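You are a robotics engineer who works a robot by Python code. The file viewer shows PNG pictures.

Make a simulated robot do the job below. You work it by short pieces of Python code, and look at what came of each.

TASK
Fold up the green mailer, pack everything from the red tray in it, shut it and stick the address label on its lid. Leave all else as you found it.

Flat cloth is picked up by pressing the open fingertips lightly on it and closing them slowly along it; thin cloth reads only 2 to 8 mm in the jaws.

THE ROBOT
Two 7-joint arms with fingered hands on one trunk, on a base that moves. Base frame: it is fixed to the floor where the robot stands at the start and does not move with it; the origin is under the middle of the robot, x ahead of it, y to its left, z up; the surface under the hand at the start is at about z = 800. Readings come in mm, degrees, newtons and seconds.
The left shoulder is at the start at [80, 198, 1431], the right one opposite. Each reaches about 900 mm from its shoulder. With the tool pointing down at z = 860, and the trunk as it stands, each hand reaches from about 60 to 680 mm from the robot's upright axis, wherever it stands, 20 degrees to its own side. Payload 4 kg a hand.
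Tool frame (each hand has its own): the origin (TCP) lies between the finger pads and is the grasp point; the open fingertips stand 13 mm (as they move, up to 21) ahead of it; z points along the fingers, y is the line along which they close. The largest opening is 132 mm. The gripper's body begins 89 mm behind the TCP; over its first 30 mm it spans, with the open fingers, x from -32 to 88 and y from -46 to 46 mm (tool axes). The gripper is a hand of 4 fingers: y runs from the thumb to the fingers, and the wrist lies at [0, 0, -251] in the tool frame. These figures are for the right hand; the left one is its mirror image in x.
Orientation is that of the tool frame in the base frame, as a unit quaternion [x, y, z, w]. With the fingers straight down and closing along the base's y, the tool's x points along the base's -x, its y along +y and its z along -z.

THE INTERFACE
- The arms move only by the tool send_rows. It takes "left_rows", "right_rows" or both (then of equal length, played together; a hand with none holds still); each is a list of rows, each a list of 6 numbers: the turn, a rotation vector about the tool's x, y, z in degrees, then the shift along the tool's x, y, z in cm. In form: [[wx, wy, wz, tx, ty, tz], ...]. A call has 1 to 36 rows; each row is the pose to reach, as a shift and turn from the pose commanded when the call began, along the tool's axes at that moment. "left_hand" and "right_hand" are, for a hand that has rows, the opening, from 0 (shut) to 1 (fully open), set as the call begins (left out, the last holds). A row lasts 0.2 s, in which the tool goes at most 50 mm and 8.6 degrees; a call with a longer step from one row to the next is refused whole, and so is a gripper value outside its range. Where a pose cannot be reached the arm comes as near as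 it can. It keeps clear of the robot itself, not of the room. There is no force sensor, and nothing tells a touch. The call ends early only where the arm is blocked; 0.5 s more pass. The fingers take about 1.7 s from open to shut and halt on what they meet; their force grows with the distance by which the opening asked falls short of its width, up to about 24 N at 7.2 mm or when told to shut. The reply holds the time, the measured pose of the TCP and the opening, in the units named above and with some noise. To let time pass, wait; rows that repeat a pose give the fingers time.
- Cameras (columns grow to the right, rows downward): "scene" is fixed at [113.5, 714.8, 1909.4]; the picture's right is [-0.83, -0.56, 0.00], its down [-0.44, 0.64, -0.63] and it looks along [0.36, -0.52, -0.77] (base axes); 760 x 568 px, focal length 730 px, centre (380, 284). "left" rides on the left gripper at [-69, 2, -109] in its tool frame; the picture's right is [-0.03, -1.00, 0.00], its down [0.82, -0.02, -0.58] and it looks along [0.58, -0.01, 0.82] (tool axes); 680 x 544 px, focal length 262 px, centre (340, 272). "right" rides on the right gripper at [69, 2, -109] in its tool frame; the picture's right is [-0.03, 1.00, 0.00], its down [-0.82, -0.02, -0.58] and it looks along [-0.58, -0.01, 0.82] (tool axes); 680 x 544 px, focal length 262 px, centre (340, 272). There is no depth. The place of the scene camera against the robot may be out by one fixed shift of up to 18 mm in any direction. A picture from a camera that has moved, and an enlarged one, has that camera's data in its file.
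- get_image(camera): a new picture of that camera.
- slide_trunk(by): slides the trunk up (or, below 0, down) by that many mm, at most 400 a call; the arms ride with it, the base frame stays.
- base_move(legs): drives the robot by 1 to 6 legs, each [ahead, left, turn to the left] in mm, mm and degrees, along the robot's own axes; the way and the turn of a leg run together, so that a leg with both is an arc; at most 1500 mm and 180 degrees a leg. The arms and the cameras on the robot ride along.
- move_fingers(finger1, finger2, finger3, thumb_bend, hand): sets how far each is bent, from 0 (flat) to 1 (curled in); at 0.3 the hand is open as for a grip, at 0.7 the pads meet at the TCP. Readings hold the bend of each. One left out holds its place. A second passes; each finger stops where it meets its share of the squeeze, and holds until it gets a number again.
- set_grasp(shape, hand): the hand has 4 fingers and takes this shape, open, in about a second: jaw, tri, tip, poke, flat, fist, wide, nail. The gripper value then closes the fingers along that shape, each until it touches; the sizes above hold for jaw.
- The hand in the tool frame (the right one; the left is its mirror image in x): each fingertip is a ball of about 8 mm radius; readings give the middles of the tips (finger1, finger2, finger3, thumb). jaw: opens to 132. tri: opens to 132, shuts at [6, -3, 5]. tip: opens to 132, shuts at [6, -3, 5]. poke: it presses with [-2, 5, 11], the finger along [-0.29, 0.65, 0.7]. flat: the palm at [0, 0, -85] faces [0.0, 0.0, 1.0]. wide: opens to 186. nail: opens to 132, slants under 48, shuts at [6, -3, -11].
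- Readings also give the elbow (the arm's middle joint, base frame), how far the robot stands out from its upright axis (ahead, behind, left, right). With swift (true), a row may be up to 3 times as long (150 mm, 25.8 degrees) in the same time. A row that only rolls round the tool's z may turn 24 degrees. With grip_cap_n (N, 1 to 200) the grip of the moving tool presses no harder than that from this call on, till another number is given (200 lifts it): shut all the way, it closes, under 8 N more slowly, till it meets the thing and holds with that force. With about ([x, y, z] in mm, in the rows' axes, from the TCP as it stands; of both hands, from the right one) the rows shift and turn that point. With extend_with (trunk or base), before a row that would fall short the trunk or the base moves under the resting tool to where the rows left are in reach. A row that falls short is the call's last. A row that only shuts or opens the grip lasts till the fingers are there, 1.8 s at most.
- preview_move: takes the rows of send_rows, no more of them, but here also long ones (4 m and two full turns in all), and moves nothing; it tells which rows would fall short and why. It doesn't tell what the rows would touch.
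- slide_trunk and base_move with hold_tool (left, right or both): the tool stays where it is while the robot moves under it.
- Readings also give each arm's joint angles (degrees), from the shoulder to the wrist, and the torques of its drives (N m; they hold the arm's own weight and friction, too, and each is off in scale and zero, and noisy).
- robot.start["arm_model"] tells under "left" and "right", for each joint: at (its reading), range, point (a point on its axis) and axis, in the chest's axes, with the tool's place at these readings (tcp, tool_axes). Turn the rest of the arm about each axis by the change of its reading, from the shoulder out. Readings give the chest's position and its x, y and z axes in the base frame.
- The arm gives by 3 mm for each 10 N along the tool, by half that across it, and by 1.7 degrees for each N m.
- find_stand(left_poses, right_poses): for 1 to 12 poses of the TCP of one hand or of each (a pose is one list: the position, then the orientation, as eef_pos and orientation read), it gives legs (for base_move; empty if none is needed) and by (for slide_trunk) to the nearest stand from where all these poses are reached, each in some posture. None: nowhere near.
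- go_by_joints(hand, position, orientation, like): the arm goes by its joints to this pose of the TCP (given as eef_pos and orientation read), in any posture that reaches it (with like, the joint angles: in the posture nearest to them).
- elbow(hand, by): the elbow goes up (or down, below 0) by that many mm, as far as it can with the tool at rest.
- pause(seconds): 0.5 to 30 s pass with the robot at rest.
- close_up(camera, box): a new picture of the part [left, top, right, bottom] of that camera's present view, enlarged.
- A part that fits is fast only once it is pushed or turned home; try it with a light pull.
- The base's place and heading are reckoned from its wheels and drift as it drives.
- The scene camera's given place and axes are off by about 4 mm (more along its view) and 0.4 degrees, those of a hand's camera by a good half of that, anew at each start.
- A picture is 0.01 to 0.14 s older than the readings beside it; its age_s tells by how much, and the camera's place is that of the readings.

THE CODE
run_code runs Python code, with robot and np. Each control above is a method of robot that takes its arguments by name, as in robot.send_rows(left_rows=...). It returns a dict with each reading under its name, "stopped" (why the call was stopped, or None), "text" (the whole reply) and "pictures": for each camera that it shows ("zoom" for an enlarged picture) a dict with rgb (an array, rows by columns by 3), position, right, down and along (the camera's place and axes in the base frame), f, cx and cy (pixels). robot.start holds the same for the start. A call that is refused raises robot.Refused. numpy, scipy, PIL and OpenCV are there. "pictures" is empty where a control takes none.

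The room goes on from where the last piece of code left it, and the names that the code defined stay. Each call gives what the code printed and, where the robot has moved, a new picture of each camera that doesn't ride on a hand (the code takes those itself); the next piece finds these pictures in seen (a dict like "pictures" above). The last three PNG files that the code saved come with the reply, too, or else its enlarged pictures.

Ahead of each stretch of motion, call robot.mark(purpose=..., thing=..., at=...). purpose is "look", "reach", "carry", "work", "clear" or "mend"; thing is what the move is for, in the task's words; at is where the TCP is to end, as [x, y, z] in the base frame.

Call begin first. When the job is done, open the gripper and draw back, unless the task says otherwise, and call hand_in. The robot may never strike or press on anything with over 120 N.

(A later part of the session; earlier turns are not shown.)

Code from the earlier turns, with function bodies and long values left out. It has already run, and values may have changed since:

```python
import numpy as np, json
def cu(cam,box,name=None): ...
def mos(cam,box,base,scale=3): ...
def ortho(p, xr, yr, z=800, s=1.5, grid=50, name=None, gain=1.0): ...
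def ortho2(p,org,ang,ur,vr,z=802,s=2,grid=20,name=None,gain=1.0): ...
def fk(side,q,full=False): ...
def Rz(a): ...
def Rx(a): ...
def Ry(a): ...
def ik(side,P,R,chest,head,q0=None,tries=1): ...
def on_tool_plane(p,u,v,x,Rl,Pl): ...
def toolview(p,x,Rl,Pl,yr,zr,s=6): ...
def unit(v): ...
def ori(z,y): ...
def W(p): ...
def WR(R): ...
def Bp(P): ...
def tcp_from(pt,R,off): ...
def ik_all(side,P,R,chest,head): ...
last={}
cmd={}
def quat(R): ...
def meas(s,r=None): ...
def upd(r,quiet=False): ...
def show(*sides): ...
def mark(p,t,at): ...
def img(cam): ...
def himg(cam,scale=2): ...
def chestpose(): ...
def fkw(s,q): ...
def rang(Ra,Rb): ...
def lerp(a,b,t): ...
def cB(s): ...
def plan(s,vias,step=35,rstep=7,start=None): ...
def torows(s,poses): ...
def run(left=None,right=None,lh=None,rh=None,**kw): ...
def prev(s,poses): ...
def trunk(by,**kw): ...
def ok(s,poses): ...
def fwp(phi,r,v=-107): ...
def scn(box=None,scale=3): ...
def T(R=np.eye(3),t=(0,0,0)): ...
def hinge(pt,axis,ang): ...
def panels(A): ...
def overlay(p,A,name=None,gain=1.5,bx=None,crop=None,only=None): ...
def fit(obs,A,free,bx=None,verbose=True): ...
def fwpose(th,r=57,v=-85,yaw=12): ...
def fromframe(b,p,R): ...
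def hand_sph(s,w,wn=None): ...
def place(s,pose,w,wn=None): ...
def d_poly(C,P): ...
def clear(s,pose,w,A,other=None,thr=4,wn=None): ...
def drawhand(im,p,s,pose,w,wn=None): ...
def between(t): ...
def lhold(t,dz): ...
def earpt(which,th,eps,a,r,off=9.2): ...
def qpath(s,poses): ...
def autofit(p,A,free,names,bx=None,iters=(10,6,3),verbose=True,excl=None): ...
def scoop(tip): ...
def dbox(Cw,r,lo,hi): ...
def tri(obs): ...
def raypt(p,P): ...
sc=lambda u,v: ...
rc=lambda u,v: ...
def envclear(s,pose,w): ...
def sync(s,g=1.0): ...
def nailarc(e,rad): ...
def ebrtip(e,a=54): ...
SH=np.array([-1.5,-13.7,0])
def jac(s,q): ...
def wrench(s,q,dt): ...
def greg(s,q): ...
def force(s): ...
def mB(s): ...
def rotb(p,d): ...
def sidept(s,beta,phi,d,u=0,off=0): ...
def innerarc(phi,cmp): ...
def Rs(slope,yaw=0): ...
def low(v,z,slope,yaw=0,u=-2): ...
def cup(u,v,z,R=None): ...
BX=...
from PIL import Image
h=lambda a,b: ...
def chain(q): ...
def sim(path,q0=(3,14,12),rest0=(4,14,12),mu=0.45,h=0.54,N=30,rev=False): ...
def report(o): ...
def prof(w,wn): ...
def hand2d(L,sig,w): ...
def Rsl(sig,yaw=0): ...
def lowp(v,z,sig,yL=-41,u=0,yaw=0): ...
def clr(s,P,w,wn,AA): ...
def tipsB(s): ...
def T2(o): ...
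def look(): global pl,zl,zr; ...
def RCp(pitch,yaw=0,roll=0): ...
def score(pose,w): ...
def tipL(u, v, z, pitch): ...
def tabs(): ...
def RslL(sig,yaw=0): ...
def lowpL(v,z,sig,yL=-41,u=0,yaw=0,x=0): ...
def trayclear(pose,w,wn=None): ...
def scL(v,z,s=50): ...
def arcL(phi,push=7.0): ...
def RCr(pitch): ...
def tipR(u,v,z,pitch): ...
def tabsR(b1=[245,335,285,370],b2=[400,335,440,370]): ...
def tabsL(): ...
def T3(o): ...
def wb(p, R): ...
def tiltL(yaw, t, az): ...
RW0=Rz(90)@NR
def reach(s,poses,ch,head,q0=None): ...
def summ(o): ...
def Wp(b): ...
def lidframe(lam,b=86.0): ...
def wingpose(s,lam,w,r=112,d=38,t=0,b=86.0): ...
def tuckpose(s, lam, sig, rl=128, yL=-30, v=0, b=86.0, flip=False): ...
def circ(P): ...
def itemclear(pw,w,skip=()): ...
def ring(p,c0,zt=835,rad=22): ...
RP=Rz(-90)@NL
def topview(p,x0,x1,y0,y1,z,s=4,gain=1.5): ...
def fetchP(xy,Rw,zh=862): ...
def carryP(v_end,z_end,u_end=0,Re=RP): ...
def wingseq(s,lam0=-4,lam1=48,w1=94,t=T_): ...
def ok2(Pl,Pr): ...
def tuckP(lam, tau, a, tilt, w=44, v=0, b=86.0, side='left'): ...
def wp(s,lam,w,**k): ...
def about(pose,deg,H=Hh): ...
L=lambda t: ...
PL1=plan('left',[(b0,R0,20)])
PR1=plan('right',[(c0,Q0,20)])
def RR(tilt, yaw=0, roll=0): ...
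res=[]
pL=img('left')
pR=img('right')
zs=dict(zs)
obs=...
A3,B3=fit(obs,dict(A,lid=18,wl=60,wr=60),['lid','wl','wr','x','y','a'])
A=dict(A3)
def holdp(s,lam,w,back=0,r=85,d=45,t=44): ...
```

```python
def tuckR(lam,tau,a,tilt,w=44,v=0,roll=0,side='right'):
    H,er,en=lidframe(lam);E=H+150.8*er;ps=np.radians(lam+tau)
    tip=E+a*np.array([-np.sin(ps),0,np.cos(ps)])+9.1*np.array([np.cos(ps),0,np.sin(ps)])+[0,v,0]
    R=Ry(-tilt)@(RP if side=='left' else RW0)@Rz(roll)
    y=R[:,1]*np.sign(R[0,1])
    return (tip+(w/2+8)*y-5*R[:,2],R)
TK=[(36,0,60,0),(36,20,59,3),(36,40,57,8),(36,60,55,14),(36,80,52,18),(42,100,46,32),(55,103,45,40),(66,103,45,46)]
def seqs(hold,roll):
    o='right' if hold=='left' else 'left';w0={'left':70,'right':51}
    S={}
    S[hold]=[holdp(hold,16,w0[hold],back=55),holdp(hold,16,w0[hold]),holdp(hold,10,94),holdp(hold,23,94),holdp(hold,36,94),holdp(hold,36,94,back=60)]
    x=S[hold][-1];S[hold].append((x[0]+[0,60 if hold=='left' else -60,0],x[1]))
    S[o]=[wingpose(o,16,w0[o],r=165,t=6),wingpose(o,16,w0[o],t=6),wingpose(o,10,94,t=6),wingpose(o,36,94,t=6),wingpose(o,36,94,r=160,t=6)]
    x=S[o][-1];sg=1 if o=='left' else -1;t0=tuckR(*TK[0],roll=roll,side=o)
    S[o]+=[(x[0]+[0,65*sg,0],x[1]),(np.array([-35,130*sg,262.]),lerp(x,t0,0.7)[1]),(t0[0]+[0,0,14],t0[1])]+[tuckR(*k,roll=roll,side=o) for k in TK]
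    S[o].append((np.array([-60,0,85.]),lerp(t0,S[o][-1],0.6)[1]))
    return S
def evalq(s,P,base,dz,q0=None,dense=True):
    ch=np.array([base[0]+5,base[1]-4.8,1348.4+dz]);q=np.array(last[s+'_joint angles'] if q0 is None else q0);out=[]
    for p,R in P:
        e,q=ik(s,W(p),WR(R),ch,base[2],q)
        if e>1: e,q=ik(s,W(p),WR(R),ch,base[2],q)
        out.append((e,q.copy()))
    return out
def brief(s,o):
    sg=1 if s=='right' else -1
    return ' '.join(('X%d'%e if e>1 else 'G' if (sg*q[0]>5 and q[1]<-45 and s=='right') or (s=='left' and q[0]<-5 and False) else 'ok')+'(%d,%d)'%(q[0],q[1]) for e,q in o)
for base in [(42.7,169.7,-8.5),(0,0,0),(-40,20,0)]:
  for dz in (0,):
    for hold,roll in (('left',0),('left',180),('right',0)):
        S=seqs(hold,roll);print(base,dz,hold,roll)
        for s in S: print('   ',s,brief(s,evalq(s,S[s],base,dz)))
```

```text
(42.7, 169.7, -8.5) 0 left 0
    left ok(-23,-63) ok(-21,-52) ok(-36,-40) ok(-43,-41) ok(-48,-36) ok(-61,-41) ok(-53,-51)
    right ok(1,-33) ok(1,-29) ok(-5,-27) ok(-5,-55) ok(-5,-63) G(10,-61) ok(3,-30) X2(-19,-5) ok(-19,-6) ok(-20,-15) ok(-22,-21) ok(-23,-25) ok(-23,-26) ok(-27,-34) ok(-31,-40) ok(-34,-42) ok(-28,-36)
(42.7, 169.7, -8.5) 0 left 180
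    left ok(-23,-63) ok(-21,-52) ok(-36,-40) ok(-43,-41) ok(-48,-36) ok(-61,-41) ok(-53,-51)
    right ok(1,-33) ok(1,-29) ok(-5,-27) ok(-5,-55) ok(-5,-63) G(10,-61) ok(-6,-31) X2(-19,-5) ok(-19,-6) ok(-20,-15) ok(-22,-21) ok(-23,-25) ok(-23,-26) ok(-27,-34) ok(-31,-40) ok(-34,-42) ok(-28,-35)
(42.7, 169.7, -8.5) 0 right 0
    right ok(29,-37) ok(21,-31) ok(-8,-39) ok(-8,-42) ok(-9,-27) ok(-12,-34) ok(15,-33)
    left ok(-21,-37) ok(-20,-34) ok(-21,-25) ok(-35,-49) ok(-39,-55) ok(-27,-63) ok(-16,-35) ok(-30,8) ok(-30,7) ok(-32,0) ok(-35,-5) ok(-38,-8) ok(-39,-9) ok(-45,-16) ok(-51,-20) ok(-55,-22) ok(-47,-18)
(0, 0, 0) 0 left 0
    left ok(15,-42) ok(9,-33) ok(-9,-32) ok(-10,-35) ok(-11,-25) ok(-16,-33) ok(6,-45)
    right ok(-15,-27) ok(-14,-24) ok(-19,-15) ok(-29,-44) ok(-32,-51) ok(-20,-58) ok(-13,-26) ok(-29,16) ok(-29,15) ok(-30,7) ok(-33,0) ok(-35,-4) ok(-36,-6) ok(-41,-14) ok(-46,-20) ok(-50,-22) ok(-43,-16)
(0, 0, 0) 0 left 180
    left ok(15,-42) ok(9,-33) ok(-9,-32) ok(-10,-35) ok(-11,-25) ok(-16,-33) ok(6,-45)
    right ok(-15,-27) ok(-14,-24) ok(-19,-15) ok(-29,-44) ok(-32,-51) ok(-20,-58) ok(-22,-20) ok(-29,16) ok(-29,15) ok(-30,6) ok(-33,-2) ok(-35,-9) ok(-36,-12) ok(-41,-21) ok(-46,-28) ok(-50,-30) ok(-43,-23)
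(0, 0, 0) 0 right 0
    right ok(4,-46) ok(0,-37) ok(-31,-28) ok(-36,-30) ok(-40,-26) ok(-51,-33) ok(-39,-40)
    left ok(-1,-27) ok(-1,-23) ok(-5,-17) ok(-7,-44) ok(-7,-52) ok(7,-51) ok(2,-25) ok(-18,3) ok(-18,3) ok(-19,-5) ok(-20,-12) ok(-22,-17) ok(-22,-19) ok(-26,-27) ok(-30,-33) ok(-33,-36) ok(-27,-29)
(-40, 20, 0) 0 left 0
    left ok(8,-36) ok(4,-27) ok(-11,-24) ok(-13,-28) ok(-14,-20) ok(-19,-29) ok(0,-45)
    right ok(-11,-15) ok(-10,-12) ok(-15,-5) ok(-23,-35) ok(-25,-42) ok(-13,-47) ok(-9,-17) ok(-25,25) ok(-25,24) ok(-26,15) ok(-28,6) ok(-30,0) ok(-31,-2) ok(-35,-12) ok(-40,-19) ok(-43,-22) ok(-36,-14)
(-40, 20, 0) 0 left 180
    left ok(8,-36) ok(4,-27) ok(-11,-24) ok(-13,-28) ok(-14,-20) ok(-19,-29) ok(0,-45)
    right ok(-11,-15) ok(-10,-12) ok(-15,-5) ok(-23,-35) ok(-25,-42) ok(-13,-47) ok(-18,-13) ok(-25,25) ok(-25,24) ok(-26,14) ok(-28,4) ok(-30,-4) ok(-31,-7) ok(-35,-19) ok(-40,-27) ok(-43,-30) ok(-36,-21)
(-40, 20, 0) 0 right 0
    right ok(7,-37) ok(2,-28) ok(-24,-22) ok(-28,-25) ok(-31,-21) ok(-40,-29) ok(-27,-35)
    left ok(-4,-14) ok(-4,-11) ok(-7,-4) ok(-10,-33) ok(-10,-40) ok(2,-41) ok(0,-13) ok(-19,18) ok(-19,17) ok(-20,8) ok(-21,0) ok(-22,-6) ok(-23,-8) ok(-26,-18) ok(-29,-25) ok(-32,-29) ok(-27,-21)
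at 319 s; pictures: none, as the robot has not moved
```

```python
L0=16.2;WL0=70;WR0=51
aL=wingpose('left',L0,WL0,r=165,t=6);gL=wingpose('left',L0,WL0,t=6)
aR=holdp('right',L0,WR0,back=52);gR=holdp('right',L0,WR0)
print(aL[0].round(),aR[0].round(),gR[0].round())
cl,cr=cB('left'),cB('right')
PL=plan('left',[(np.array([-35,118,215.]),lerp(cl,aL,0.6)[1]),aL+(25,)])
for f_,via in [(0.15,(-28,-135,172)),(0.3,(-25,-140,175)),(0.0,(-25,-130,170))]:
    PR=plan('right',[(np.array(via,float),lerp(cr,aR,f_)[1],25),aR+(20,)],rstep=7)
    n=max(len(PL),len(PR));pl_=(PL+[PL[-1]]*n)[:n];pr_=(PR+[PR[-1]]*n)[:n]
    print(len(PL),len(PR),ok2(pl_+[gL],pr_+[gR])[:200]);print([q[1][:2] for q in qpath('right',PR)],[c for x in PR for c in clear('right',x,40,A,thr=8)])
print([c for x in PL for c in clear('left',x,40,A,thr=8)],clear('left',gL,40,A,thr=12),clear('right',gR,40,A,thr=12))
```

```text
[  2. 123. 225.] [ -12. -162.  176.] [  25. -139.  148.]
6 8 every row is in reach
left fingertips at the last pose, as now bent (base frame): [[532.0, 154.0, 961.0], [562.0, 141.0, 974.0], [578.0, 179.0, 978.0], [546.0, 193.0, 964.0]]
right fingertips at the l
[[1, -63], [7, -59], [12, -56], [17, -53], [21, -50], [24, -46], [27, -43], [29, -38]] ['f3tip-wr 7', 'f3tip-wr 6', 'f3tip-wr 7']
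6 7 every row is in reach
left fingertips at the last pose, as now bent (base frame): [[532.0, 154.0, 961.0], [562.0, 141.0, 974.0], [578.0, 179.0, 978.0], [546.0, 193.0, 964.0]]
right fingertips at the l
[[4, -62], [11, -57], [16, -53], [21, -50], [24, -46], [27, -42], [29, -38]] ['f3tip-wr 6']
6 8 every row is in reach
left fingertips at the last pose, as now bent (base frame): [[532.0, 154.0, 961.0], [562.0, 141.0, 974.0], [578.0, 179.0, 978.0], [546.0, 193.0, 964.0]]
right fingertips at the l
[[-1, -63], [2, -59], [8, -57], [14, -54], [19, -51], [23, -47], [27, -43], [29, -38]] ['f3tip-wr 3', 'f3tip-wr 3', 'f3tip-wr 5']
[] [] []
at 319 s; pictures: scene
```

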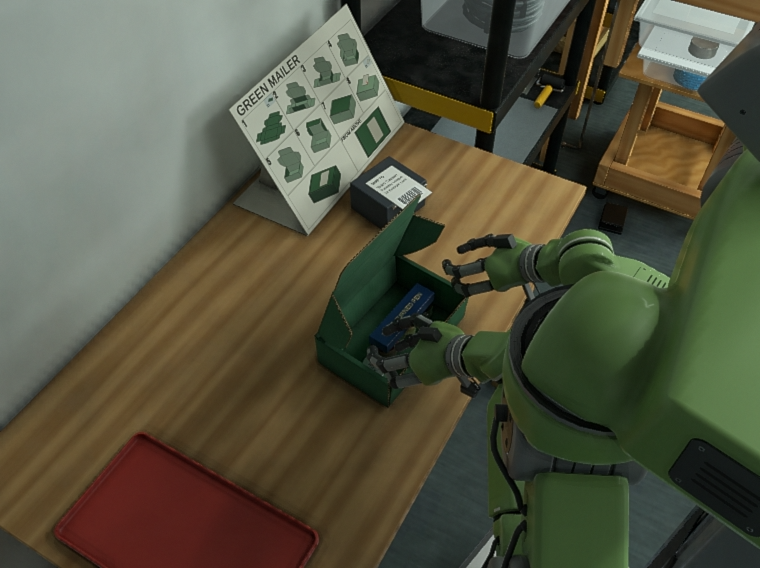

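```python
best=[]
for via,tilt,yaw in [((-35,-135,160),72,0),((-35,-140,165),75,3),((-30,-145,165),70,0),((-35,-150,165),78,5),((-30,-150,160),74,-3)]:
    m=(np.array(via,float),RR(tilt,yaw,90));m2=(np.array([-22,-160,170.]),lerp(m,aR,0.65)[1]@Ry(0))
    PR=plan('right',[m+(25,),m2+(20,),aR+(20,)],rstep=8)
    print(via,len(PR),[q[1][:2] for q in qpath('right',PR)],[c for x in PR for c in clear('right',x,40,A,thr=8)]);best.append(PR)
```

```text
(-35, -135, 160) 8 [[-1, -64], [3, -58], [10, -52], [18, -48], [24, -45], [28, -41], [29, -37], [29, -32]] []
(-35, -140, 165) 8 [[1, -63], [7, -57], [13, -49], [20, -46], [25, -43], [29, -39], [29, -35], [29, -31]] []
(-30, -145, 165) 8 [[1, -63], [6, -57], [13, -52], [20, -49], [25, -46], [28, -42], [29, -38], [29, -34]] []
(-35, -150, 165) 9 [[1, -63], [8, -57], [15, -50], [21, -45], [25, -43], [28, -40], [30, -37], [30, -34], [29, -30]] []
(-30, -150, 160) 9 [[-1, -64], [3, -59], [7, -51], [15, -48], [21, -45], [25, -43], [28, -39], [29, -35], [29, -31]] []
at 319 s; pictures: none, as the robot has not moved
```

```python
m=(np.array([-32,-140,158.]),RR(76,-5,90));m2=(np.array([-22,-160,168.]),lerp(m,aR,0.6)[1])
PR=plan('right',[m+(25,),m2+(20,),aR+(20,)],rstep=8)
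PL=plan('left',[(np.array([-35,118,215.]),lerp(cl,aL,0.6)[1],17),aL+(15,)])
print(len(PR),len(PL),[q[1][:2] for q in qpath('right',PR)],[c for x in PR for c in clear('right',x,44,A,thr=6)])
n=max(len(PL),len(PR));pl_=(PL+[PL[-1]]*n)[:n];pr_=(PR+[PR[-1]]*n)[:n]
t=ok2(pl_,pr_);print(t[:100])
if t.startswith('every row'):
    mark('mend','side wings of the mailer lid, which sprang out',W(gR[0]))
    r=run(left=pl_,right=pr_,lh=40/186,rh=42/132)
    pL=img('left');pR=img('right')
    Image.fromarray(np.hstack([overlay(pL,A,gain=1.2),overlay(pR,A,gain=1.2)])).save('t.png')
```

```text
9 7 [[-4, -64], [-2, -61], [0, -56], [11, -48], [19, -45], [24, -42], [28, -38], [29, -34], [29, -30]] []
right hand would fall short: row 5, 6, 7, 8, 9 (row 5: the arm would meet the robot's body; short by
at 319 s; pictures: scene
```

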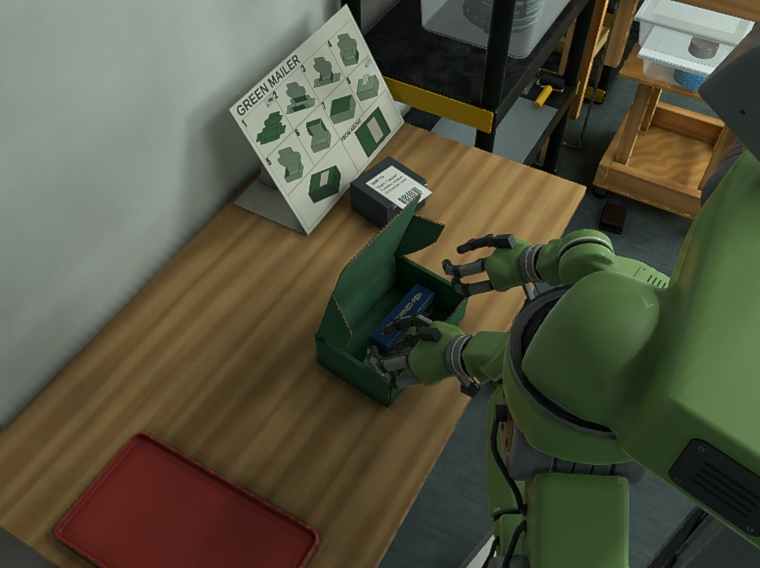

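```python
def full(vr):
    PR=plan('right',vr,rstep=7)
    R_=[PR[len(PR)//4],PR[len(PR)//2],PR[3*len(PR)//4],PR[-1],gR,holdp('right',12,72),holdp('right',10,94),holdp('right',23,94),holdp('right',36,94)]
    L_=[PL[1],PL[3],PL[5],PL[-1],gL,wingpose('left',12,82,t=6),wingpose('left',10,94,t=6),wingpose('left',23,94,t=6),wingpose('left',36,94,t=6)]
    S=seqs('right',0)
    L_+=S['left'][4:13];R_+=[R_[-1]]*9
    L_+=[L_[-1]]*3;x=holdp('right',36,94,back=60);R_+=[x,(x[0]+[0,-35,0],x[1]),(x[0]+[0,-70,0],x[1])]
    L_+=S['left'][13:];R_+=[R_[-1]]*len(S['left'][13:])
    return L_,R_
L_,R_=full([(np.array([-25,-140,175.]),lerp(cr,aR,0.3)[1],25),aR+(20,)])
print(len(L_));print(robot.preview_move(left_rows=torows('left',L_),right_rows=torows('right',R_))['text'][:900])
```

```text
25
right hand would fall short: row 21, 22, 23, 24, 25 (row 21: the arm would meet the robot's body; short by 31.0 mm and 0.0 degrees; the last pose is in reach with the trunk moved by -350.0 mm; with extend_with the robot looks for a place from which the rows are in reach)
left fingertips at the last pose, as now bent (base frame): [[456.0, 65.0, 870.0], [455.0, 29.0, 870.0], [492.0, 28.0, 890.0], [493.0, 65.0, 890.0]]
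right fingertips at the last pose, as now bent (base frame): [[465.0, -107.0, 912.0], [471.0, -108.0, 947.0], [467.0, -150.0, 945.0], [461.0, -148.0, 910.0]]
at 319 s; pictures: scene
```

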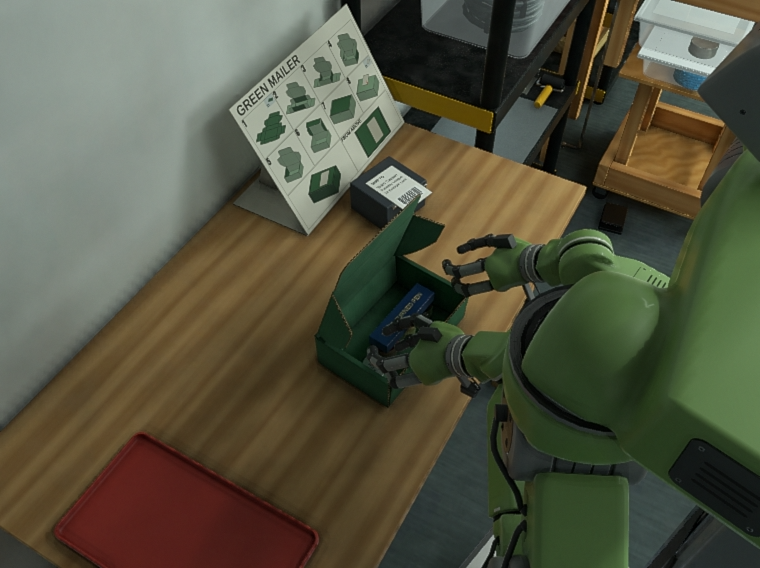

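```python
PR=plan('right',[(np.array([-25,-140,175.]),lerp(cr,aR,0.3)[1],25),aR+(20,)],rstep=7)
n=max(len(PL),len(PR));pl_=(PL+[PL[-1]]*n)[:n];pr_=(PR+[PR[-1]]*n)[:n]
t=ok2(pl_,pr_);print(n,t[:100])
if t.startswith('every row'):
    mark('mend','side wings of the mailer lid, which sprang out',W(gR[0]))
    r=run(left=pl_,right=pr_,lh=40/186,rh=42/132)
    pL=img('left');pR=img('right')
    Image.fromarray(np.hstack([overlay(pL,A,gain=1.2),overlay(pR,A,gain=1.2)])).save('t.png')
```

```text
7 every row is in reach
left fingertips at the last pose, as now bent (base frame): [[517.0, 154.0, 10
STOPPED: stopped in row 3 (right hand): the arm was blocked (arm near the robot's body); the commanded pose is now the measured one
left joints allow a turn about the tool's z of: [160.0, -180.0]
right joints allow a turn about the tool's z of: [260.0, -90.0]
stopped in row 3 (right hand): the arm was blocked (arm near the robot's body); the commanded pose is now the measured one
left B [-60.3 108.4 162.4] w 39.9  err(box) [0. 0. 0.] rot [0. 0. 0.] q [-47, -56, 64, 95, -16, -85, -8]
right B [ -52.8 -117.5  158.9] w 42.5  err(box) [0. 0. 0.] rot [0. 0. 0.] q [1, -67, 62, 101, 23, -49, -88]
at 320 s; pictures: scene, t.png
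```

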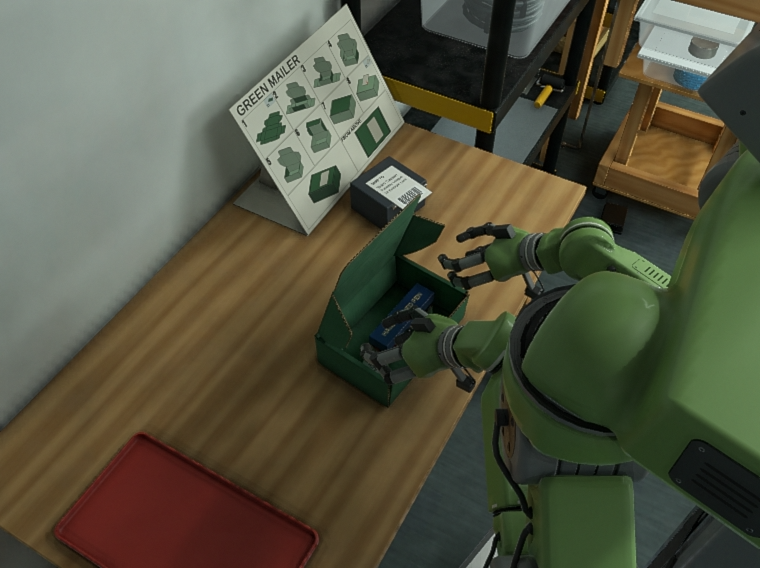

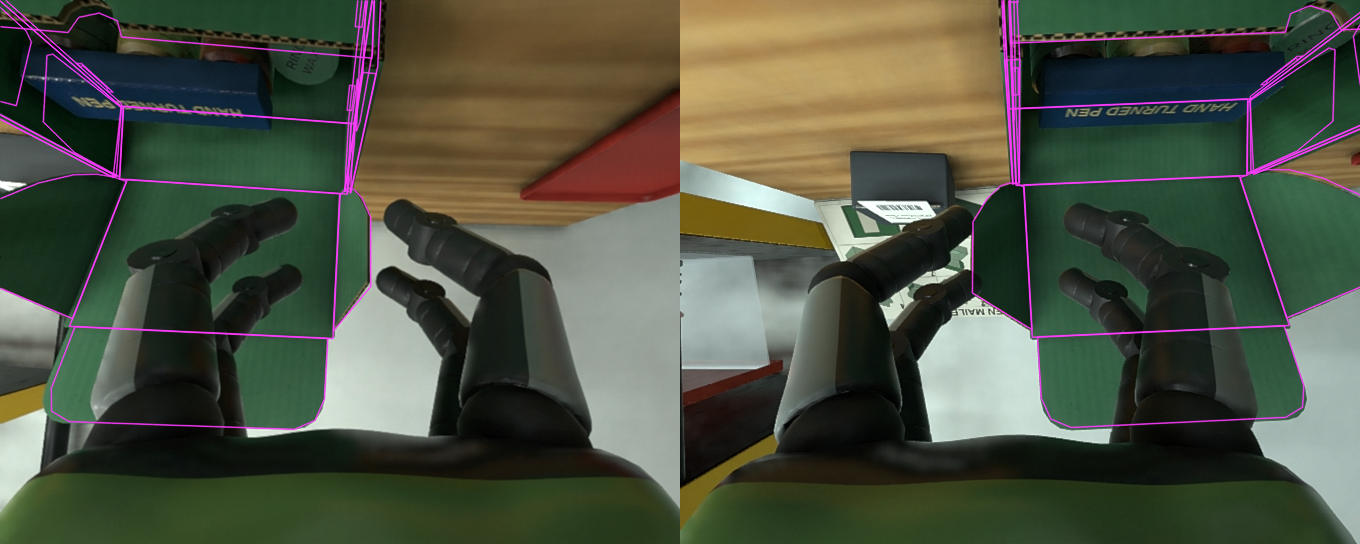

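```python
def labseq(roll,tg=75):
    g=wb([648,-238,873],Rz(-1.3)@RR(tg,0,roll));x=holdp('right',36,94,back=60)
    return [x,(x[0]+[0,-70,0],x[1]),(g[0]+[-60,0,15],g[1]),g,(g[0]+[-5,0,50],RR(68,0,roll)),(np.array([-20,-150,150.]),RR(68,0,roll)),(np.array([-45,-20,120.]),RR(68,0,roll)),(np.array([-100,-20,125.]),RR(68,0,roll))]
for base in [(-25,25,0),(-25,0,0),(-50,20,0)]:
    S=seqs('right',0);print(base)
    for s in S: print('   ',s,brief(s,evalq(s,S[s],base,0)))
    o=evalq('right',S['right'],base,0)
    for roll in (180,0):
        for dz in (0,-100):
            oo=evalq('right',labseq(roll),base,dz,q0=o[5][1]);print('   label',roll,dz,[(round(e),q.round().astype(int).tolist()) for e,q in oo[3::3]],[round(e) for e,q in oo])
```

```text
(-25, 25, 0)
    right ok(9,-43) ok(3,-33) ok(-24,-27) ok(-28,-29) ok(-32,-25) ok(-41,-33) ok(-27,-39)
    left ok(-5,-18) ok(-5,-15) ok(-8,-8) ok(-11,-36) ok(-12,-43) ok(1,-43) ok(-1,-18) ok(-20,14) ok(-20,13) ok(-21,4) ok(-22,-3) ok(-24,-9) ok(-24,-11) ok(-28,-21) ok(-31,-28) ok(-34,-31) ok(-29,-23)
   label 180 0 [(0, [9, 4, -1, 80, 49, -12, -44]), (0, [-48, -11, 3, 105, -40, -67, 84])] [0, 0, 0, 0, 0, 0, 0, 0]
   label 180 -100 [(0, [9, -12, 27, 83, 26, -28, -12]), (0, [-48, -24, 32, 104, -29, -78, 73])] [0, 0, 0, 0, 0, 0, 0, 0]
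   label 0 0 [(0, [9, -5, 17, 68, -129, 11, -58]), (0, [-48, -51, 93, 30, -62, -55, -71])] [0, 0, 0, 0, 0, 57, 0, 0]
   label 0 -100 [(0, [9, -31, 73, 43, -145, 14, -43]), (134, [-16, -64, 85, 62, -162, 10, -17])] [0, 0, 0, 0, 13, 77, 134, 147]
(-25, 0, 0)
    right ok(3,-44) ok(0,-33) ok(-28,-25) ok(-33,-27) ok(-36,-23) ok(-46,-31) ok(-34,-38)
    left ok(-1,-18) ok(-1,-15) ok(-5,-8) ok(-6,-37) ok(-7,-44) ok(6,-43) ok(2,-18) ok(-17,11) ok(-17,10) ok(-18,1) ok(-19,-6) ok(-20,-12) ok(-21,-14) ok(-24,-23) ok(-27,-30) ok(-30,-33) ok(-25,-26)
   label 180 0 [(0, [5, 1, 4, 78, 29, -9, -25]), (0, [-51, -10, 7, 99, -40, -70, 87])] [0, 0, 0, 0, 0, 0, 0, 0]
   label 180 -100 [(0, [5, -14, 30, 82, 16, -26, -3]), (0, [-51, -21, 34, 99, -31, -80, 77])] [0, 0, 0, 0, 0, 0, 0, 0]
   label 0 0 [(0, [5, -10, 28, 61, -135, 6, -48]), (0, [-51, -45, 93, 24, -61, -58, -68])] [0, 0, 0, 0, 0, 69, 0, 0]
   label 0 -100 [(0, [5, -35, 85, 30, -142, 7, -42]), (144, [-19, -64, 93, 51, -162, 6, -14])] [0, 0, 0, 0, 22, 89, 144, 159]
(-50, 20, 0)
    right ok(7,-37) ok(2,-28) ok(-23,-22) ok(-27,-25) ok(-30,-20) ok(-38,-29) ok(-25,-35)
    left ok(-4,-10) ok(-4,-8) ok(-7,0) ok(-9,-30) ok(-10,-36) ok(2,-37) ok(0,-10) ok(-18,21) ok(-18,20) ok(-19,11) ok(-20,3) ok(-22,-3) ok(-22,-5) ok(-25,-15) ok(-28,-22) ok(-31,-26) ok(-26,-17)
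   label 180 0 [(0, [8, 8, -2, 75, 47, -10, -43]), (0, [-45, -7, 3, 101, -39, -64, 81])] [0, 0, 0, 0, 0, 0, 0, 0]
   label 180 -100 [(0, [8, -8, 28, 77, 23, -26, -10]), (0, [-45, -21, 34, 99, -29, -75, 71])] [0, 0, 0, 0, 0, 0, 0, 0]
   label 0 0 [(0, [8, 0, 16, 63, -128, 9, -58]), (0, [-45, -45, 93, 23, -63, -52, -72])] [0, 0, 0, 0, 0, 55, 0, 0]
   label 0 -100 [(0, [8, -27, 80, 27, -132, 9, -54]), (130, [-17, -64, 93, 52, -162, 8, -16])] [0, 0, 0, 0, 14, 77, 130, 145]
at 320 s; pictures: none, as the robot has not moved
```

```python
bx0=np.array(last['robot x, y, heading']);th=0-bx0[2]
leg=Rz(-(bx0[2]+th/2))@np.array([-40-bx0[0],15-bx0[1],0]);print(leg,th)
mark('mend','a stand from which both arms reach the mailer lid',cmd['right'][0])
r=upd(robot.base_move(legs=[[float(leg[0]),float(leg[1]),float(th)]],hold_tool='both'))
print(r['text'][:1500])
```

```text
[ -71.11514274 -160.3110616     0.        ] 8.5
clock: 324.9
left_eef_pos: [476.7, 155.8, 961.8]
left_orientation: [0.904, -0.001, 0.428, 0.018]
left_width: 39.8
left_shape: wide
left_bend: [0.58, 0.58, 0.58, 0.58]
left_fingertips: [[-19.1, 28.0, 5.4], [18.0, 27.8, 4.4], [17.1, -28.6, 5.4], [-18.8, -27.4, 5.5]]
left_joint angles: [-10.6, -52.3, 63.7, 91.9, 8.9, -62.2, -61.0]
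left_joint torques: [0.25, 2.73, 9.04, 7.84, -0.24, 0.65, 0.04]
left_elbow: [-18.2, 222.3, 1085.5]
right_eef_pos: [474.8, -69.0, 957.8]
right_orientation: [0.016, 0.889, 0.004, 0.457]
right_width: 42.7
right_shape: jaw
right_bend: [0.58, 0.57, 0.57, 0.57]
right_fingertips: [[18.1, 29.6, 4.9], [-18.2, 29.4, 5.2], [-17.9, -29.0, 4.5], [17.4, -28.3, 4.9]]
right_joint angles: [-27.8, -50.2, 64.6, 86.0, -11.9, -62.5, -35.9]
right_joint torques: [0.15, 2.26, 9.78, 8.21, -0.46, 0.54, 0.01]
right_elbow: [-3.5, -211.8, 1086.3]
trunk travel left (down, up): [-756.0, 84.0]
robot x, y, heading: [-37.8, 10.9, 0.3]
stands out: [542.0, 275.0, 284.0, 335.0]
chest position: [-34.7, 10.7, 1346.3]
chest axes: [[1.0, 0.0016, -0.0008], [-0.0016, 1.0, -0.0001], [0.0008, 0.0001, 1.0]]
at 325 s; pictures: scene
```

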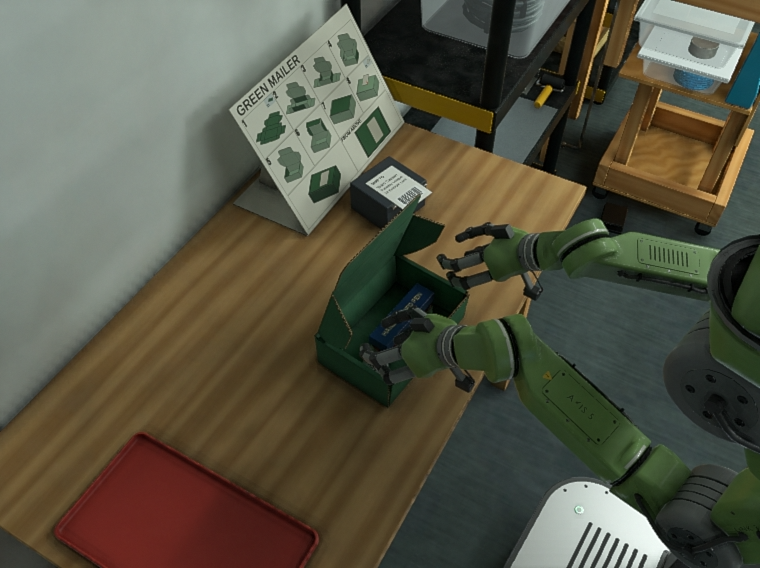

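```python
print({s:(cmd[s][0].round(1),meas(s)[0],round(rang(cmd[s][1],meas(s)[1]),2)) for s in cmd})
pL=img('left');pR=img('right')
Image.fromarray(np.hstack([overlay(pL,A,gain=1.2),overlay(pR,A,gain=1.2)])).save('t.png')
print(robot.preview_move(left_rows=[[0]*6],right_rows=[[0]*6])['text'])
print({s:[(cmd[s][0]+cmd[s][1]@np.array(t)).round(0).tolist() for t in last[s+'_fingertips']] for s in cmd})
```

```text
{'left': (array([476. , 155.2, 962.4]), array([476.7, 155.8, 961.8]), np.float64(0.28)), 'right': (array([473.6, -70.8, 958.9]), array([474.8, -69. , 957.8]), np.float64(0.11))}
every row is in reach
left fingertips at the last pose, as now bent (base frame): [[468.0, 128.0, 946.0], [491.0, 129.0, 974.0], [492.0, 185.0, 972.0], [468.0, 184.0, 944.0]]
right fingertips at the last pose, as now bent (base frame): [[469.0, -40.0, 942.0], [490.0, -41.0, 971.0], [488.0, -99.0, 969.0], [467.0, -97.0, 940.0]]
{'left': [[468.0, 127.0, 945.0], [490.0, 127.0, 974.0], [492.0, 184.0, 971.0], [469.0, 182.0, 944.0]], 'right': [[468.0, -41.0, 942.0], [489.0, -42.0, 971.0], [487.0, -100.0, 970.0], [467.0, -99.0, 941.0]]}
at 325 s; pictures: scene, t.png
```

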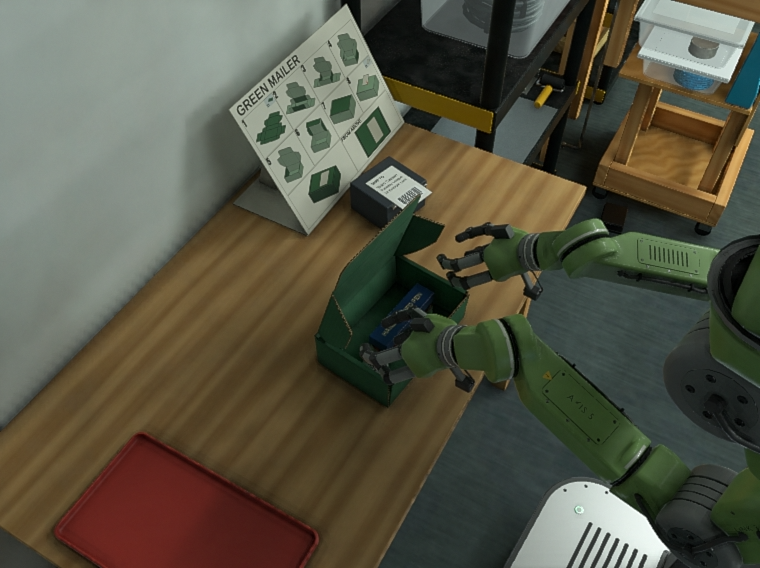

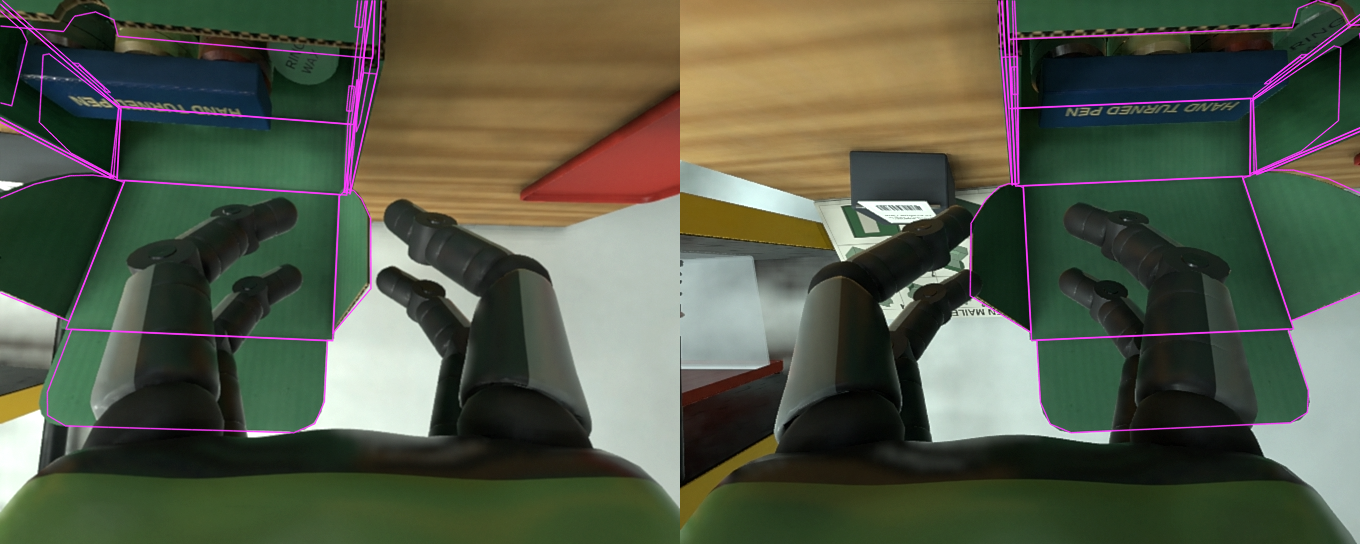

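```python
for s in cmd: cmd[s]=meas(s)
cl,cr=cB('left'),cB('right')
PR=plan('right',[(np.array([-25,-148,174.]),lerp(cr,aR,0.5)[1],25),aR+(20,)],rstep=7)
PL=plan('left',[(np.array([-35,118,215.]),lerp(cl,aL,0.6)[1],22),aL+(18,)])
n=max(len(PL),len(PR));pl_=(PL+[PL[-1]]*n)[:n];pr_=(PR+[PR[-1]]*n)[:n]
t=ok2(pl_,pr_);print(len(PL),len(PR),t[:100],[q[1][:2] for q in qpath('right',PR)],[c for x in PR for c in clear('right',x,42,A,thr=6)])
if t.startswith('every row'):
    mark('mend','side wings of the mailer lid, which sprang out',W(gR[0]))
    r=run(left=pl_,right=pr_)
    pL=img('left');pR=img('right')
    Image.fromarray(np.hstack([overlay(pL,A,gain=1.2),overlay(pR,A,gain=1.2)])).save('t.png')
```

```text
6 6 every row is in reach
left fingertips at the last pose, as now bent (base frame): [[515.0, 149.0, 10 [[-21, -51], [-14, -51], [-7, -49], [-2, -47], [2, -44], [7, -41]] []
left joints allow a turn about the tool's z of: [110.0, -240.0]
right joints allow a turn about the tool's z of: [130.0, -50.0]
left B [  3.2 123.9 225.7] w 39.8  err(box) [1.  0.4 0.8] rot [-0.2  0.1 -0.3] q [-4, -19, 85, 51, 41, -117, -69]
right B [ -11.7 -161.8  177.1] w 42.8  err(box) [ 0.5 -0.2  0.7] rot [ 0.1 -0.2 -0.2] q [7, -44, 64, 83, 54, -66, -126]
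at 327 s; pictures: scene, t.png
```

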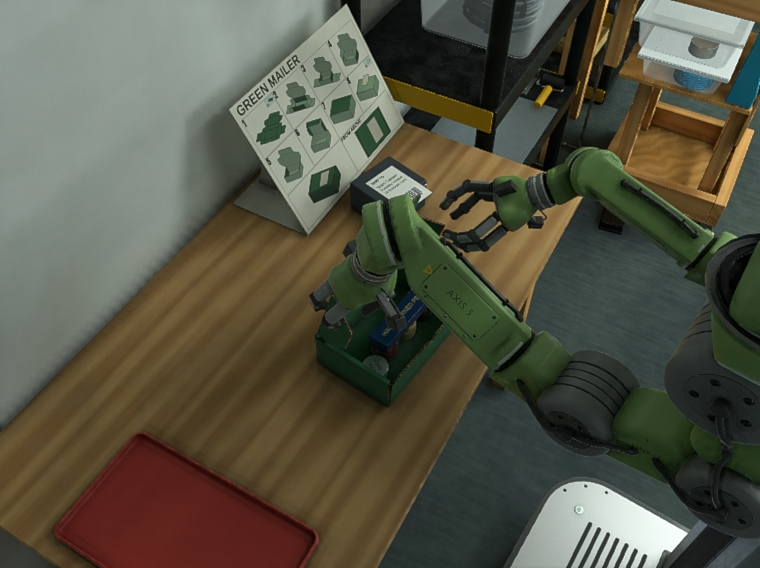

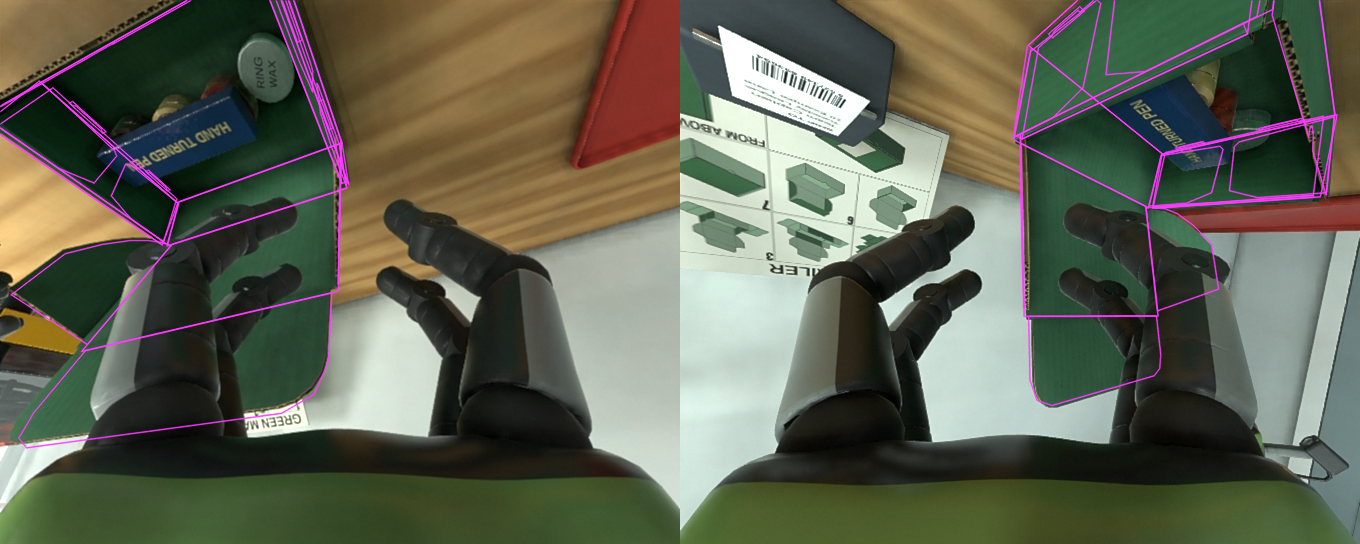

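```python
WL0=72
OFF={'left':np.array([-0.7,-0.3,-0.3]),'right':np.array([-0.3,0,-0.4])}
gL=wingpose('left',L0,WL0,t=6);gL=(gL[0]+OFF['left'],gL[1]);gR=holdp('right',L0,WR0);gR=(gR[0]+OFF['right'],gR[1])
r=run(left=plan('left',[gL+(19,)]),right=plan('right',[gR+(19,)]))
r=run(left=[cB('left')],right=[cB('right')],lh=0,rh=0,grip_cap_n=16)
print(tipsB('left'),tipsB('right'))
A['wl']=72
pL=img('left');pR=img('right')
Image.fromarray(np.hstack([overlay(pL,A,gain=1.2),overlay(pR,A,gain=1.2)])).save('t.png')
zs=cu('scene',[280,200,500,420]);zs=dict(zs);zs['position']=zs['position']+SH;overlay(zs,A,'z1.png',gain=1.5)
```

```text
left joints allow a turn about the tool's z of: [100.0, -250.0]
right joints allow a turn about the tool's z of: [310.0, -50.0]
left B [ 14.5 123.1 174. ] w 39.8  err(box) [-1.4  1.1  0.4] rot [-0.1  0.1 -0.1] q [-4, -17, 77, 51, 36, -108, -72]
right B [  25.1 -138.1  147.8] w 42.8  err(box) [ 0.2  0.7 -0.1] rot [ 0.1 -0.  -0.1] q [2, -34, 59, 74, 50, -60, -126]
left joints allow a turn about the tool's z of: [100.0, -250.0]
right joints allow a turn about the tool's z of: [310.0, -50.0]
left B [ 14.6 123.2 173.9] w 0.0  err(box) [-1.3  1.2  0.3] rot [-0.1  0.1 -0.1] q [-4, -17, 77, 51, 36, -108, -72]
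right B [  24.8 -137.7  147.9] w 0.2  err(box) [-0.1  1.1  0. ] rot [-0.1  0.  -0.1] q [2, -34, 60, 74, 50, -60, -126]
[[ -2.  121.6 163.1]
 [ 29.8 110.7 175.5]
 [ 33.8 122.2 176.6]
 [  1.3 134.7 163.8]] [[  18.2 -139.6  130.3]
 [  30.6 -121.3  159.3]
 [  38.7 -132.2  161. ]
 [  26.1 -149.3  131.8]]
at 331 s; pictures: scene, t.png, z1.png
```

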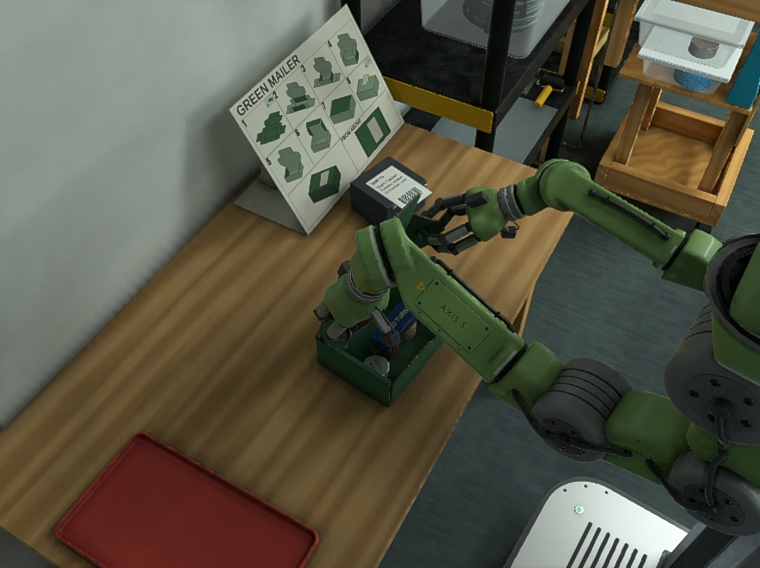

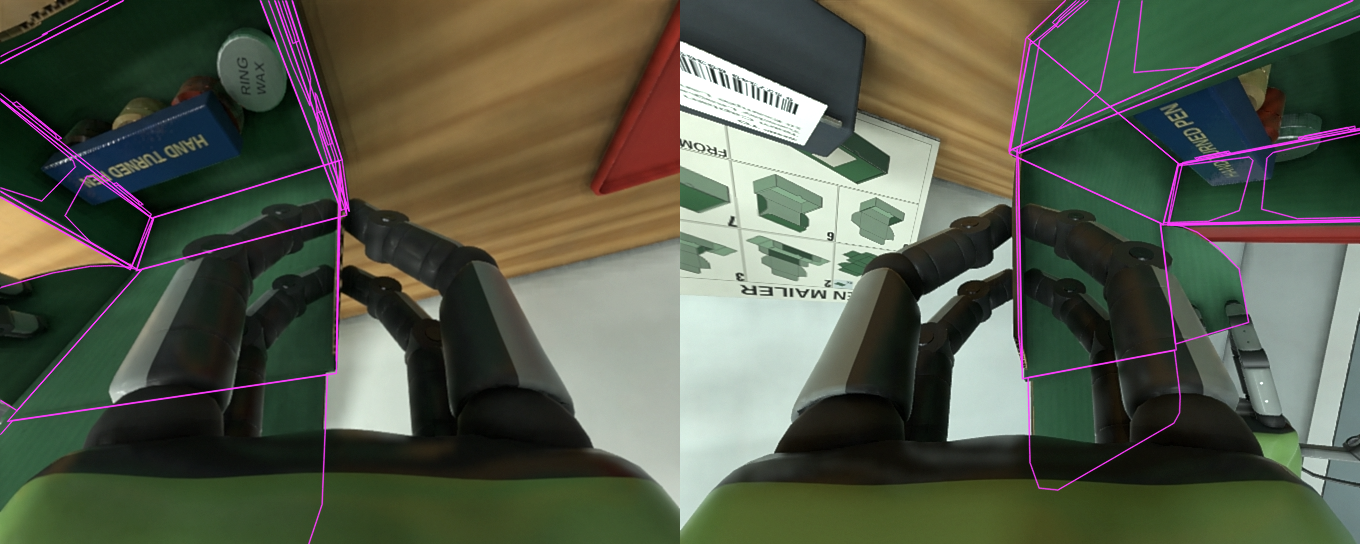

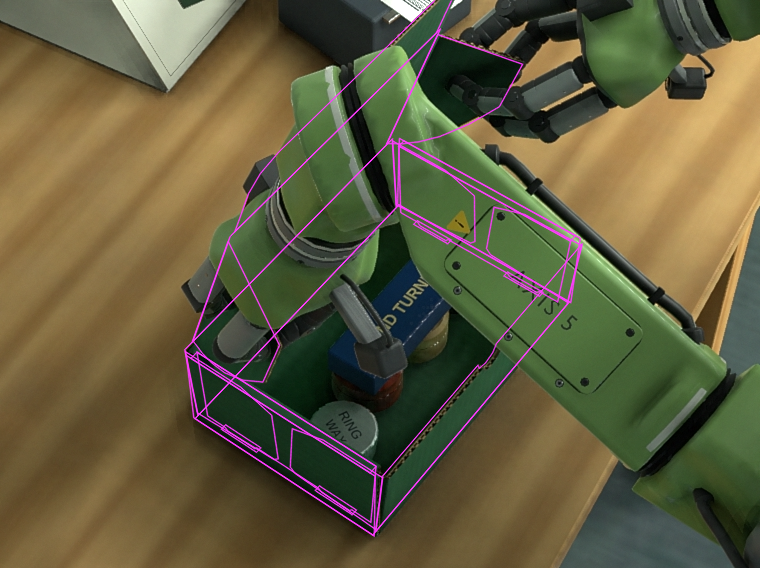

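```python
LH=38
seq=[(15,1/6),(13.5,2/6),(12.5,3/6),(12.5,4/6),(13,5/6),(14.5,1),(19,1),(24.5,1),(30,1),(35,1),(LH,1)]
def hl(lam,w): p,R=wingpose('left',lam,w,t=6);return (p+OFF['left'],R)
def hr(lam,w,back=0): p,R=holdp('right',lam,w,back=back);return (p+OFF['right'],R)
Pl=[hl(l,WL0+(92-WL0)*f) for l,f in seq];Pr=[hr(l,WR0+(92-WR0)*f) for l,f in seq]
print(max(rang(a[1],b[1]) for a,b in zip([cB('right')]+Pr,Pr)))
print([clear('right',x,2,dict(A,lid=l+4,wr=WR0+(92-WR0)*f),thr=8) for x,(l,f) in zip(Pr,seq)])
t=ok2(Pl,Pr);print(t[:100],[q[1][:2] for q in qpath('right',Pr)],[q[1][:2] for q in qpath('left',Pl)])
if t.startswith('every row'):
    mark('work','fold the side wings in and lower the mailer lid',W(Pr[-1][0]))
    r=run(left=Pl,right=Pr)
    A.update(lid=LH+4,wl=92,wr=92)
    print(tipsB('left'),tipsB('right'))
    pL=img('left');pR=img('right')
    Image.fromarray(np.hstack([overlay(pL,A,gain=1.2),overlay(pR,A,gain=1.2)])).save('t.png')
    zs=cu('scene',[280,200,500,420]);zs=dict(zs);zs['position']=zs['position']+SH;overlay(zs,A,'z1.png',gain=1.5)
```

```text
6.995839963332583
[['thtip-wr -0'], ['thtip-wr -0'], ['thtip-wr -0'], ['thtip-wr -0'], ['thtip-wr -0'], ['f1tip-wr -0'], ['f1tip-wr -0'], ['f1tip-wr -0'], ['f1tip-wr -0'], ['f1tip-wr -0'], ['f1tip-wr -0']]
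every row is in reach
left fingertips at the last pose, as now bent (base frame): [[508.0, 147.0, 92 [[-2, -36], [-6, -38], [-11, -38], [-16, -38], [-21, -36], [-26, -33], [-27, -34], [-28, -34], [-30, -31], [-31, -28], [-31, -26]] [[-5, -15], [-5, -13], [-6, -11], [-6, -11], [-7, -12], [-7, -15], [-8, -22], [-8, -29], [-9, -35], [-9, -39], [-9, -41]]
left joints allow a turn about the tool's z of: [110.0, -230.0]
right joints allow a turn about the tool's z of: [160.0, -220.0]
left B [-17.4 112.5 142.1] w 0.0  err(box) [-0.4  3.7  1.1] rot [ 0.   0.  -0.1] q [-9, -42, 69, 76, 14, -70, -62]
right B [  -6.2 -109.8  116.7] w 0.2  err(box) [-0.7 -0.8  1.4] rot [ 0.   0.2 -0.3] q [-32, -28, 31, 78, -77, -41, 14]
[[-27.5 104.6 126.9]
 [ -1.1 104.9 151.2]
 [ -1.3 118.2 151.2]
 [-29.2 119.4 125.6]] [[  -4.6 -103.7   98.8]
 [   1.9 -103.1  134.7]
 [   1.4 -116.8  133.7]
 [  -4.5 -116.3   98.1]]
at 334 s; pictures: scene, t.png, z1.png
```

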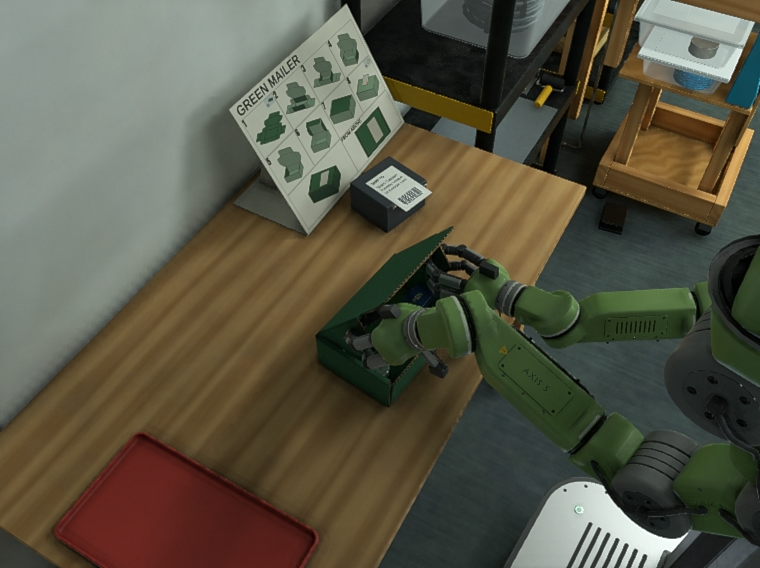

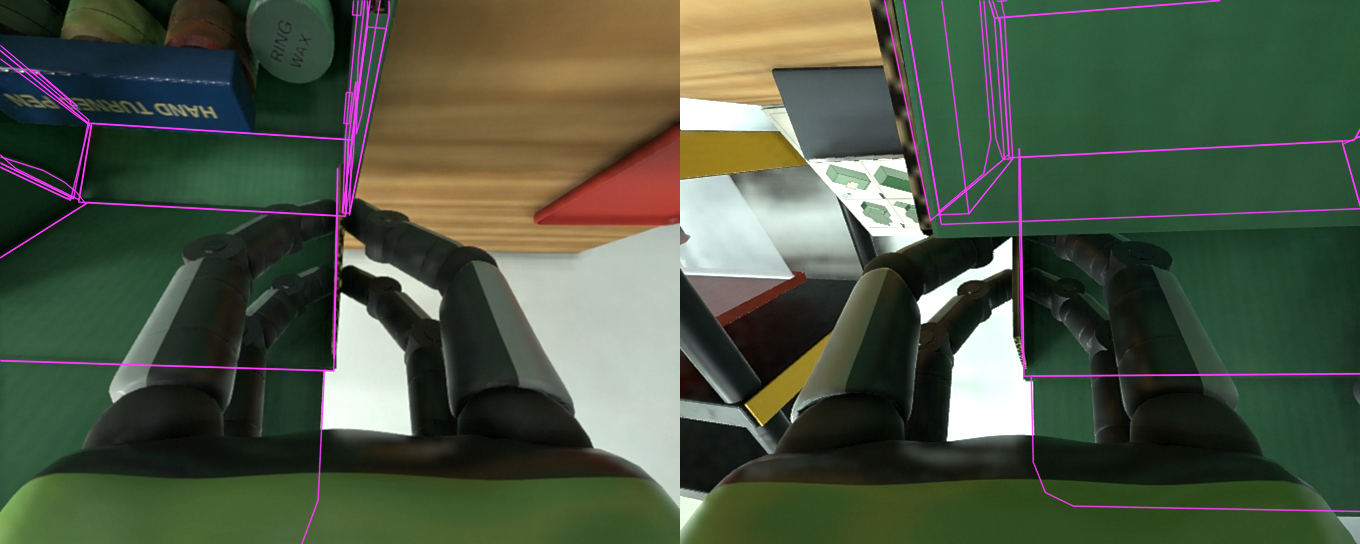

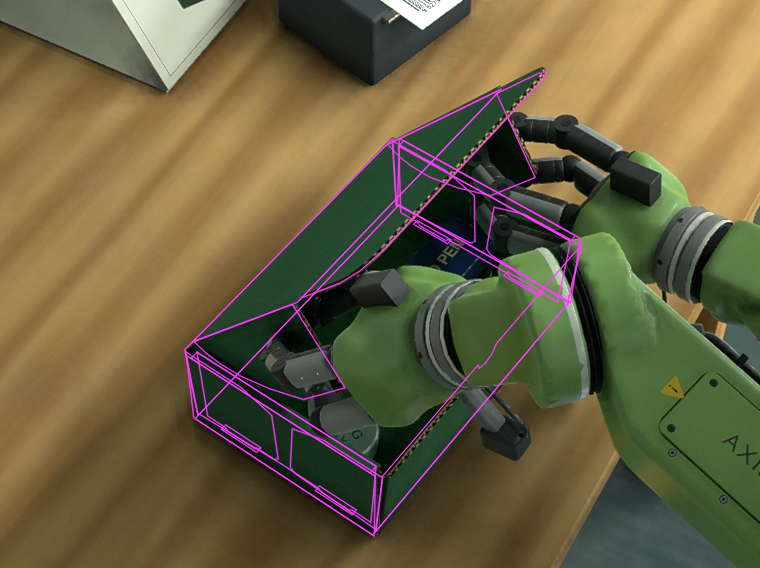

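```python
z=cu('left',[300,130,400,230]);Image.fromarray(np.clip(z['rgb']*2.2,0,255).astype(np.uint8)).save('l0.png')
z2=cu('scene',[305,310,385,390]);Image.fromarray(np.clip(z2['rgb']*2.5,0,255).astype(np.uint8)).save('z1.png')
z3=cu('scene',[385,230,465,310]);Image.fromarray(np.clip(z3['rgb']*2.5,0,255).astype(np.uint8)).save('t.png')
force('left');force('right')
```

```text
left pushes with [-1.5 -0.7  0.1] N, moment [ 0.04 -0.52  0.15]
right pushes with [-5.4  0.3  1.6] N, moment [0.06 0.42 0.07]
at 334 s; pictures: l0.png, z1.png, t.png
```

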